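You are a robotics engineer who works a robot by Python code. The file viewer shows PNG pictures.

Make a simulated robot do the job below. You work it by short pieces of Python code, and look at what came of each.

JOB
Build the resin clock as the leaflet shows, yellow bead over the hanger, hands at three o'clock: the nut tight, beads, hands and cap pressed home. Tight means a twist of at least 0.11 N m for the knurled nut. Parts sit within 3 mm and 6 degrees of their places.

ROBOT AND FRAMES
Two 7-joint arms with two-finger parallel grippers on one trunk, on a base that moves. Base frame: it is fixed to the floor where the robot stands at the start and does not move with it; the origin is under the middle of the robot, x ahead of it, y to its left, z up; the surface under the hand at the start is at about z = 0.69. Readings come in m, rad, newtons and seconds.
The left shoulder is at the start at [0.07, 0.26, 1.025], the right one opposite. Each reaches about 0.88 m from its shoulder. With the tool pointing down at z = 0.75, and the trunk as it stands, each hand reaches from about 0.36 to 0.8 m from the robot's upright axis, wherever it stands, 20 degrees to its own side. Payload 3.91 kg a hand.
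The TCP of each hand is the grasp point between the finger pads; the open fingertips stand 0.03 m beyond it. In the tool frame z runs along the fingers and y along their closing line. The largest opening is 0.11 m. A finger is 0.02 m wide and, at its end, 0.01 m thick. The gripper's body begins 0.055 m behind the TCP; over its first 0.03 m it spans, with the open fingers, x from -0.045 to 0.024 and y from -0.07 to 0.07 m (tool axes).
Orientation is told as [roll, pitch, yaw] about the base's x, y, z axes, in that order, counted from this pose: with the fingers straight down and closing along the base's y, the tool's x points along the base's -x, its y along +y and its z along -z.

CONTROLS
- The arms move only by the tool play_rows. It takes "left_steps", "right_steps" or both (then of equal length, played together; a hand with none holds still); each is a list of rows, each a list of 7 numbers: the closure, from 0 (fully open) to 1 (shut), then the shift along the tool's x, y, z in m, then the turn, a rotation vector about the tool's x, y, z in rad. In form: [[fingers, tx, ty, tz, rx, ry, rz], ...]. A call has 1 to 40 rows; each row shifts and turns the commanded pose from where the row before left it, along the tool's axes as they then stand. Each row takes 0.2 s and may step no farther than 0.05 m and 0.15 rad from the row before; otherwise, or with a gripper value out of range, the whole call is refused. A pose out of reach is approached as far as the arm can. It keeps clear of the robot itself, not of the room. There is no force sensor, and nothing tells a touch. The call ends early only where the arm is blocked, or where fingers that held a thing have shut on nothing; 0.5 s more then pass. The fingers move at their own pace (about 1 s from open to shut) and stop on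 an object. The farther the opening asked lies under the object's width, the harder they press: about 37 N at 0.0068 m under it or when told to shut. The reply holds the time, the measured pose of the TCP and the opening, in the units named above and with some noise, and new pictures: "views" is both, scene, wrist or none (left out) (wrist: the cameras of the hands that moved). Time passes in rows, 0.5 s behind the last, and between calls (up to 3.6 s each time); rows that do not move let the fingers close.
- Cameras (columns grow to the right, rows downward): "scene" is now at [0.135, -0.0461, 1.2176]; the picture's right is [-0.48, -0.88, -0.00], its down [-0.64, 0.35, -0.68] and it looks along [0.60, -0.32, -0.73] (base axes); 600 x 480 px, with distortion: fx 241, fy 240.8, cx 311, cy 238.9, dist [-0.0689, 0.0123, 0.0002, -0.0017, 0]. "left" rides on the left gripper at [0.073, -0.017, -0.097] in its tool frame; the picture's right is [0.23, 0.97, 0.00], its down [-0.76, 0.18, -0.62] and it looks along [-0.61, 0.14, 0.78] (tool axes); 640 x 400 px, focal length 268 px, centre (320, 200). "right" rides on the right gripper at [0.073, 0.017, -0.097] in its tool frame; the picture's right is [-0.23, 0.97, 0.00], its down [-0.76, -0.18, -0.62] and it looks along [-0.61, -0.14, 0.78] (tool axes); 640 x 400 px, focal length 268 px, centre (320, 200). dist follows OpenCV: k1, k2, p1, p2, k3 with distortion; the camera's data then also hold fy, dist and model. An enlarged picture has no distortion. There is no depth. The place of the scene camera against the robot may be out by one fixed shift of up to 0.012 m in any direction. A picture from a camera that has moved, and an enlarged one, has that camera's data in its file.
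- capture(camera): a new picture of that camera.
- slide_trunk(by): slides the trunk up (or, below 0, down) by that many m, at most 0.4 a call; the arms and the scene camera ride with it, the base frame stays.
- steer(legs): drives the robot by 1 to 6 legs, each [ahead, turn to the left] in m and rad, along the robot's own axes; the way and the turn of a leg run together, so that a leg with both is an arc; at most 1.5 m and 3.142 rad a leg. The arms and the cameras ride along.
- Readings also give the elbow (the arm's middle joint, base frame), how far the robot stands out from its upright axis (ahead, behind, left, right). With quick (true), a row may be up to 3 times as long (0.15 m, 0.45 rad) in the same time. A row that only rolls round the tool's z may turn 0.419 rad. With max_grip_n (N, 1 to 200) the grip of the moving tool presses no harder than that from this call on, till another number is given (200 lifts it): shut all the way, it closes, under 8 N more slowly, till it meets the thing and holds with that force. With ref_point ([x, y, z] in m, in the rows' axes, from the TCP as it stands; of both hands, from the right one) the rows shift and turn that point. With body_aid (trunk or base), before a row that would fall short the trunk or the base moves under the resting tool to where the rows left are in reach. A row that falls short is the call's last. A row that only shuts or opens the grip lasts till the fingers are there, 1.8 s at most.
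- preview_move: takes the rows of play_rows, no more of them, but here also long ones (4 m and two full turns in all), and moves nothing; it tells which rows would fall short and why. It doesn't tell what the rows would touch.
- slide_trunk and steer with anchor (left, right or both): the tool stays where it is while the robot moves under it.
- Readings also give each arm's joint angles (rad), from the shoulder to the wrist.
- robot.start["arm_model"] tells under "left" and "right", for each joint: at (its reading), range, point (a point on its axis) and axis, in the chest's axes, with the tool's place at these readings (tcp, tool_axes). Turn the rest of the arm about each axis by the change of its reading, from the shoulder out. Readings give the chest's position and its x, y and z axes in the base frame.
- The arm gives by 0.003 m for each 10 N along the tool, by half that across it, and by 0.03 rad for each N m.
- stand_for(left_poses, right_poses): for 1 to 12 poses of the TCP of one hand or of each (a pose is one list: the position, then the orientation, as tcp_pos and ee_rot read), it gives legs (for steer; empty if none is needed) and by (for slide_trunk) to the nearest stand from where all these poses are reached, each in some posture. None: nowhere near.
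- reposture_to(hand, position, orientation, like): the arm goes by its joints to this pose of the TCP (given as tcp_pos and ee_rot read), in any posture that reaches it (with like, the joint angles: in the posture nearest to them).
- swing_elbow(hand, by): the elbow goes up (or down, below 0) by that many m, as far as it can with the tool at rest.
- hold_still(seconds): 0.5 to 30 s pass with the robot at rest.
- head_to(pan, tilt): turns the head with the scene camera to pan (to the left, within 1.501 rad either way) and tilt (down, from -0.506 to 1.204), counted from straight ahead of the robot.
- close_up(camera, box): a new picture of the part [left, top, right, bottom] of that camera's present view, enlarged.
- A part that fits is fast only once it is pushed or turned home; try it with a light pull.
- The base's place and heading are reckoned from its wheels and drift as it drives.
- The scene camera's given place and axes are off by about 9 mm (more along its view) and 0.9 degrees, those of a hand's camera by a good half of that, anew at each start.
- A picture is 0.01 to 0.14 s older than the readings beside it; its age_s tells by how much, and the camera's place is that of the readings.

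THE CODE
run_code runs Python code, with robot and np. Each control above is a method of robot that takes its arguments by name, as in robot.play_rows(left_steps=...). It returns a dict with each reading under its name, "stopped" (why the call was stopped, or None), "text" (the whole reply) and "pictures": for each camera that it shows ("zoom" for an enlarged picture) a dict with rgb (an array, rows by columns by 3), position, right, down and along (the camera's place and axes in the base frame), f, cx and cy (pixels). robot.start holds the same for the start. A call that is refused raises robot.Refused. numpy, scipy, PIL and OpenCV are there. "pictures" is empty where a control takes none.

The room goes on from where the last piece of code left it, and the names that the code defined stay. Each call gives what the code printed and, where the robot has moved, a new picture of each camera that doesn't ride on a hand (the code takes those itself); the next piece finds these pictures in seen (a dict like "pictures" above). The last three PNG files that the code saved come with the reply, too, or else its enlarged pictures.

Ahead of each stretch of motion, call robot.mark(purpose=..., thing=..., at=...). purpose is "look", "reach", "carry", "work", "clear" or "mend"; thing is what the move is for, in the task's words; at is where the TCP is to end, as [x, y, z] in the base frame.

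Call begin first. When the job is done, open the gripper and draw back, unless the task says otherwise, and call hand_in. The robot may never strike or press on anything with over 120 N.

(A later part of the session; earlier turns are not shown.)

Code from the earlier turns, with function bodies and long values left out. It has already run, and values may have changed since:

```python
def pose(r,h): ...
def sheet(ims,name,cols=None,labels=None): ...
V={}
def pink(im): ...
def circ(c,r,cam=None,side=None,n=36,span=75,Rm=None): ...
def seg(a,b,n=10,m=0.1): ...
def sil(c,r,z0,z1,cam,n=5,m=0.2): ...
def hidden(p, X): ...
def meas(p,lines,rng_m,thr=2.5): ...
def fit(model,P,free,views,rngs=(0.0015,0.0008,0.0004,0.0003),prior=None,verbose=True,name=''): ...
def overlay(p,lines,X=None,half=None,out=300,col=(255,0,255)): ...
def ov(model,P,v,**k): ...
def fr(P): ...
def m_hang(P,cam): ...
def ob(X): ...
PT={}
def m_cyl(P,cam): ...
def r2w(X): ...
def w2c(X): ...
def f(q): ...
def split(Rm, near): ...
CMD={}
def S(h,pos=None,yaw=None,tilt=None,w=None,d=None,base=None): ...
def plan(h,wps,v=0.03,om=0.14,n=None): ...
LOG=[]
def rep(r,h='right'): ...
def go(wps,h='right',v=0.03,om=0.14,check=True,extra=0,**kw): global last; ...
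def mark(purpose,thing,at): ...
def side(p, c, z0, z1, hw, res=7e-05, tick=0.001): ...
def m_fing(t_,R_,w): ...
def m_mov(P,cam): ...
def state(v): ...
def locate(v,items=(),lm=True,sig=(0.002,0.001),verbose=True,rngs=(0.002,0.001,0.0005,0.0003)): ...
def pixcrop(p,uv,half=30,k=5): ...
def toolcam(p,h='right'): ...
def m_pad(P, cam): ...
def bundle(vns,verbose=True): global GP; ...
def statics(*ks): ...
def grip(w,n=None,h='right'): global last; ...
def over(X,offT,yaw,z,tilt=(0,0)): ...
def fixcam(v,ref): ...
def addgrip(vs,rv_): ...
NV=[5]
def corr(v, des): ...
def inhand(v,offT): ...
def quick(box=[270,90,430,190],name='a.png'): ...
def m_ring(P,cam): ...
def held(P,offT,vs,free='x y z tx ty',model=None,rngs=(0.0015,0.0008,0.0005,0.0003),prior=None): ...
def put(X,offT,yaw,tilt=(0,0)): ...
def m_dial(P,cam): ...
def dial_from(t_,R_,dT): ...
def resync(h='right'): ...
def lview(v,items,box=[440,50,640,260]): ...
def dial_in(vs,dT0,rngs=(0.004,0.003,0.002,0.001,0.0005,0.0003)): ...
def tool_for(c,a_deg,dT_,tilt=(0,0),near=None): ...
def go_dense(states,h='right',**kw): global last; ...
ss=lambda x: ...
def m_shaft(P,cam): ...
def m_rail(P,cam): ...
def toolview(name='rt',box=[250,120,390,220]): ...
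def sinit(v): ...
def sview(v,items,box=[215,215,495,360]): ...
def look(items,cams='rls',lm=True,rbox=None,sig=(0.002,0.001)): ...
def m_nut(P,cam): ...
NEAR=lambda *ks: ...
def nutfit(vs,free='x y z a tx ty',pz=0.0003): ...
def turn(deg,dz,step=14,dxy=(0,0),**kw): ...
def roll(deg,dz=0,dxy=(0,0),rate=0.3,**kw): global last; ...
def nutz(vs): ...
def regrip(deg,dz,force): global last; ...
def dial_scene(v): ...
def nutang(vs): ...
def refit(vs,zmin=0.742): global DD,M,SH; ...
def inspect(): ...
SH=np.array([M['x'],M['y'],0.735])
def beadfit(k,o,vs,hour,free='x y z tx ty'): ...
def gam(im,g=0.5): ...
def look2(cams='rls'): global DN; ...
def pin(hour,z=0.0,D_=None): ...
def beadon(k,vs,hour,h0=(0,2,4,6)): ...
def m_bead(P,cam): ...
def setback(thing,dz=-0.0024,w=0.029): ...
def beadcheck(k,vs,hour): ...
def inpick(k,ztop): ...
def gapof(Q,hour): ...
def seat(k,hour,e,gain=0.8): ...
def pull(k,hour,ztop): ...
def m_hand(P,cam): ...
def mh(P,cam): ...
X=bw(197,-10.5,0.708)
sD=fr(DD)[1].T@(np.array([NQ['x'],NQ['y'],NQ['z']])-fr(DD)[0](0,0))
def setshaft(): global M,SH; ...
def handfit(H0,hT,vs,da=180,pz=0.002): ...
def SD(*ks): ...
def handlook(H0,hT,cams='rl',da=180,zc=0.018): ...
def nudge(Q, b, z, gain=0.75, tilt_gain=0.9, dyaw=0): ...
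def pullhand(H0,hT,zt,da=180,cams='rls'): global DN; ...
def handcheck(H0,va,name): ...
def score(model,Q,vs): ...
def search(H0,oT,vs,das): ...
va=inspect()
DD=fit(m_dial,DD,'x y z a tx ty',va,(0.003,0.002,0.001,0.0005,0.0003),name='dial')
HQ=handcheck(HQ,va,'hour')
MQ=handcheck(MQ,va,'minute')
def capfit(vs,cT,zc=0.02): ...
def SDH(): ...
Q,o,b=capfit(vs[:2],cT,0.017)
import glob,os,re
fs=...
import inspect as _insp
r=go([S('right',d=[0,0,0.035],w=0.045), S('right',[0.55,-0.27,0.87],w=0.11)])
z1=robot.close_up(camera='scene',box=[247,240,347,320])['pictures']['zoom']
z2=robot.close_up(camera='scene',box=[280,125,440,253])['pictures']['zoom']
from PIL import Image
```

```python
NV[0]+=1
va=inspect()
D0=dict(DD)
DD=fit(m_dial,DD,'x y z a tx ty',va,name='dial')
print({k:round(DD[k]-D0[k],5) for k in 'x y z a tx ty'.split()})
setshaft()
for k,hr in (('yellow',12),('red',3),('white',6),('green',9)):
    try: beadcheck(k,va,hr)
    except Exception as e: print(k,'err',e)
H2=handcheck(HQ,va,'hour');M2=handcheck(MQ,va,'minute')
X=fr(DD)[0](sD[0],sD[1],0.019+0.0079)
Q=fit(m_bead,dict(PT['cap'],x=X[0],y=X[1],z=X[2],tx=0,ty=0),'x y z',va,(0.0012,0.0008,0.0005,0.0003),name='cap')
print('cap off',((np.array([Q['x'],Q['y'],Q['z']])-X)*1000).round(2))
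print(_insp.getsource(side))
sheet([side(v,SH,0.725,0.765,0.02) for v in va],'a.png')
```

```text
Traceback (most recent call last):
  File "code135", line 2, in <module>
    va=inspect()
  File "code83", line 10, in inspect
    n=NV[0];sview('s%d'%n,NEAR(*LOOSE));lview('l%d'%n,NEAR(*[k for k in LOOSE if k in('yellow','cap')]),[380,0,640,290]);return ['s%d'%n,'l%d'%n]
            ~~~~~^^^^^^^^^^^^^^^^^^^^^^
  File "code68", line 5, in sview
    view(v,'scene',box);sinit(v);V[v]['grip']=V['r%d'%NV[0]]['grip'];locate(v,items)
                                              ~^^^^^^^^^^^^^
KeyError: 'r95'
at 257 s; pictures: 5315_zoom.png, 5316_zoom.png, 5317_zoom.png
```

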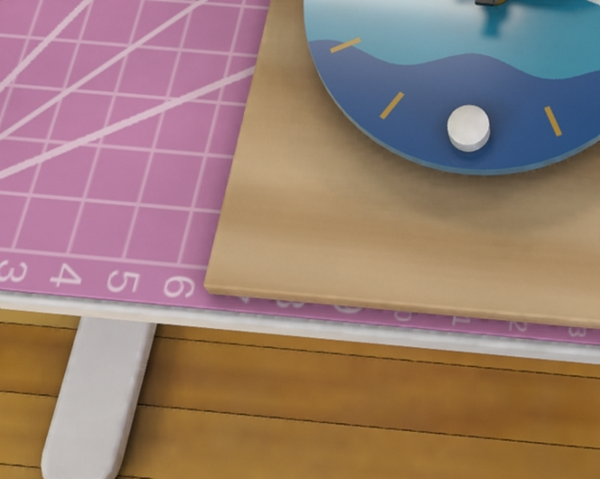

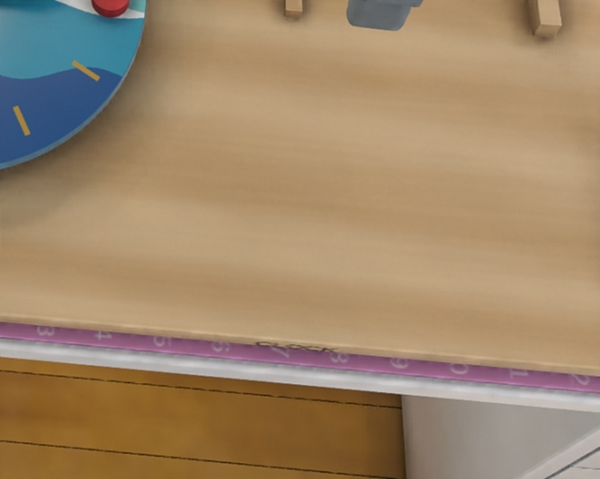

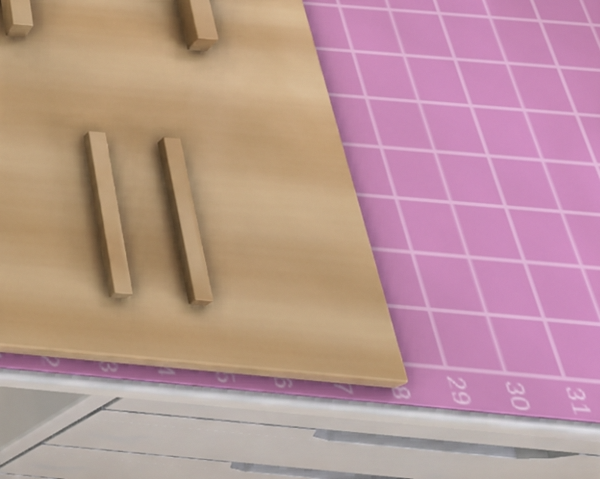

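```python
look([],'r')
va=inspect()
D0=dict(DD)
DD=fit(m_dial,DD,'x y z a tx ty',va,name='dial')
print({k:round(DD[k]-D0[k],5) for k in 'x y z a tx ty'.split()})
setshaft()
for k,hr in (('yellow',12),('red',3),('white',6),('green',9)):
    try: beadcheck(k,va,hr)
    except Exception as e: print(k,'err',e)
H2=handcheck(HQ,va,'hour');M2=handcheck(MQ,va,'minute')
X=fr(DD)[0](sD[0],sD[1],0.019+0.0079)
Q=fit(m_bead,dict(PT['cap'],x=X[0],y=X[1],z=X[2],tx=0,ty=0),'x y z',va,(0.0012,0.0008,0.0005,0.0003),name='cap')
print('cap off',((np.array([Q['x'],Q['y'],Q['z']])-X)*1000).round(2))
sheet([side(v,SH,0.725,0.765,0.02) for v in va],'a.png')
```

```text
r96 lm 5 edges 0 off reading [-0.56 -0.33  0.69  0.8  -0.55 -2.06] med px 0.34 ('TCP', array([ 547.74, -272.63,  869.59,  244.2 ,    7.1 ,   -3.6 ]))
s96 lm 109 edges 0 off reading [-0.72 -1.93 -0.32  1.76 -0.74  0.16] med px 0.09 
l96 lm 29 edges 0 off reading [ 1.66 -1.33  0.27  0.4   0.92 -0.78] med px 0.1 
dial {'x': 610.31, 'y': -111.57, 'z': 732.09, 'a': -24.67, 'tx': 0.01, 'ty': -0.08} n [204, 151] med px 0.21
{'x': 0.00055, 'y': -0.00023, 'z': -0.00018, 'a': 0.00057, 'tx': 0.0022, 'ty': -4e-05}
yellow off place [ 1.64 -0.35 -2.49]
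red off place [0.04 0.01 0.14]
white off place [ 0.03 -0.    0.02]
green off place [ 0.   -0.01  0.03]
hour {'x': 610.82, 'y': -111.63, 'z': 746.3, 'a': -114.54, 'tx': -0.8, 'ty': -1.22} n [79, 53] med px 0.24
hour hub top on dial [-0.07  0.18 14.21] angle to 12 -89.86
minute {'x': 610.95, 'y': -111.77, 'z': 750.82, 'a': 335.38, 'tx': -1.65, 'ty': 0.73} n [79, 46] med px 0.27
minute hub top on dial [ 0.12  0.11 18.72] angle to 12 0.05
cap {'x': 610.8, 'y': -111.84, 'z': 759.11} n [63, 40] med px 0.29
cap off [ 0.02 -0.02  0.11]
at 257 s; pictures: a.png
```

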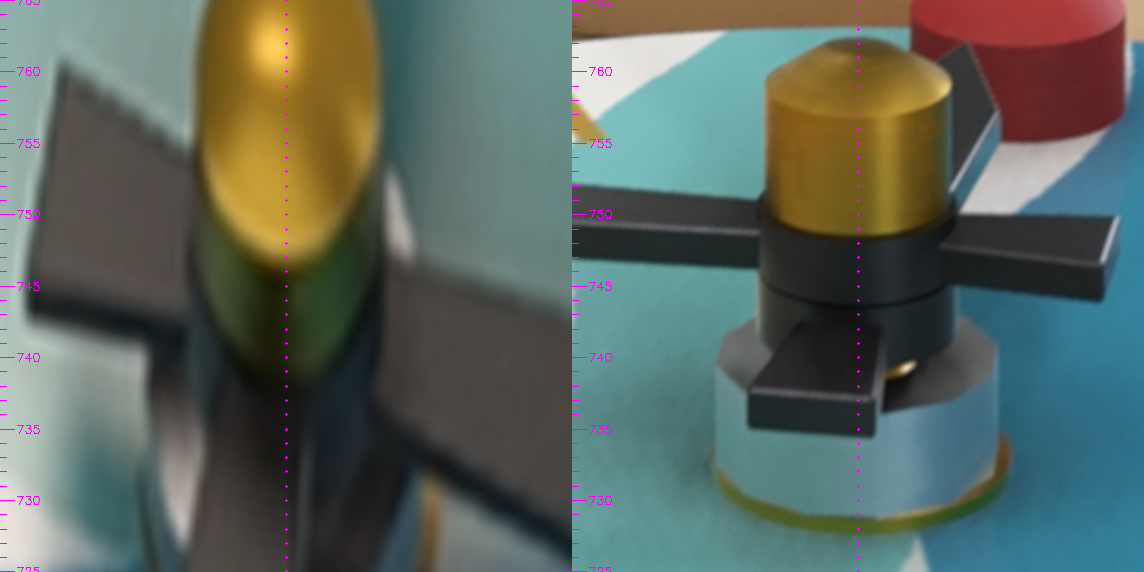

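```python
X=pin(12,0.0079,DD)
Qy=dict(PT['yellow'],x=X[0],y=X[1],z=X[2],tx=DD['tx'],ty=DD['ty'])
vs=va+['r%d'%NV[0]]
ims=[]
for v in vs:
    try: ims.append(overlay(v,m_bead(Qy,V[v]['position']),X=X-[0,0,0.004],half=0.016,out=450))
    except Exception as e: print(v,e)
sheet(ims,'a.png')
c=robot.capture(camera='left')['pictures']['left']
Image.fromarray(c['rgb']).save('b.png')
c=robot.capture(camera='right')['pictures']['right']
Image.fromarray(c['rgb']).save('c.png')
```

```text
at 257 s; pictures: a.png, b.png, c.png
```

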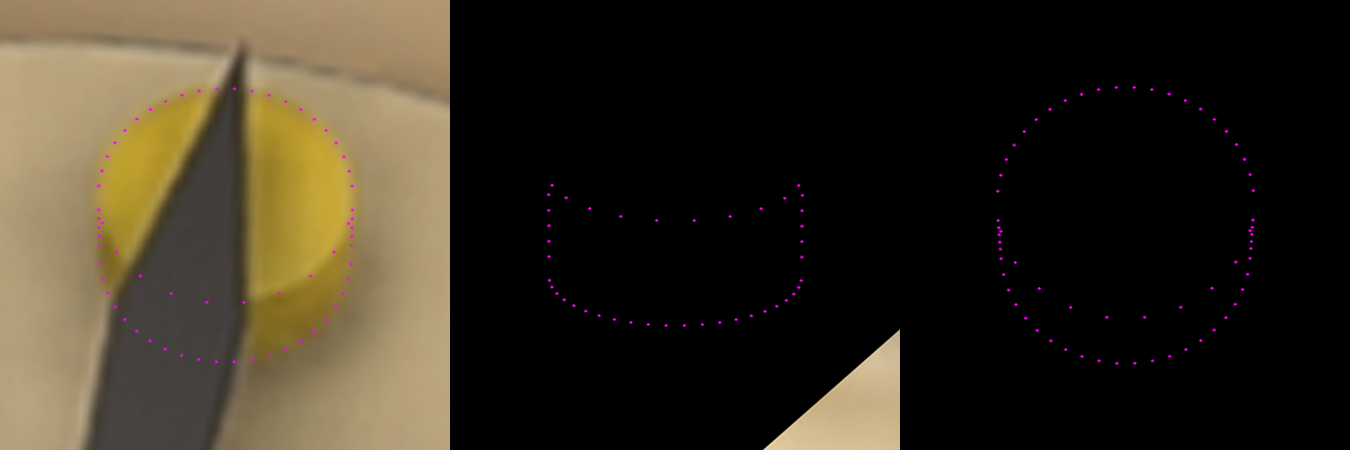

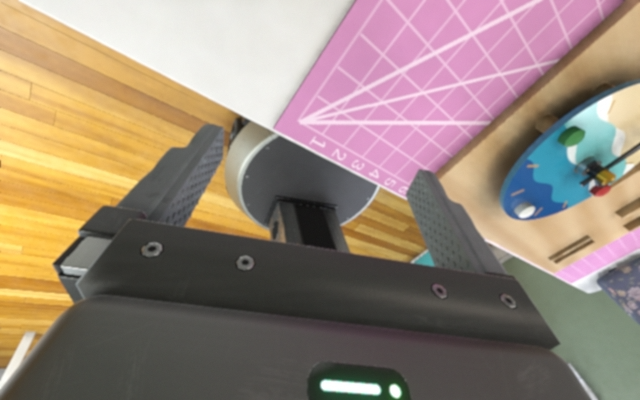

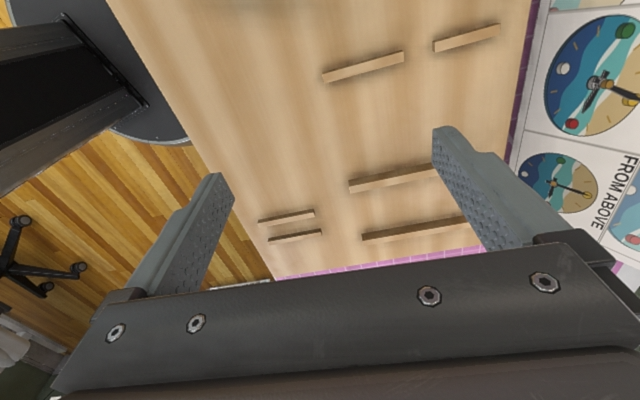

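```python
z=robot.close_up(camera='right',box=[400,0,640,240])['pictures']['zoom']
Image.fromarray(np.rot90(z['rgb']).copy()).save('a.png')
print(z['rgb'].shape)
```

```text
(400, 640, 3)
at 257 s; pictures: a.png
```

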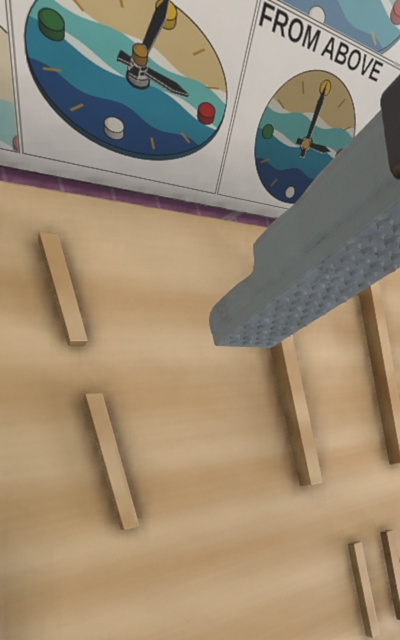

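Request:
hand_in()

```text
Handed in.
```

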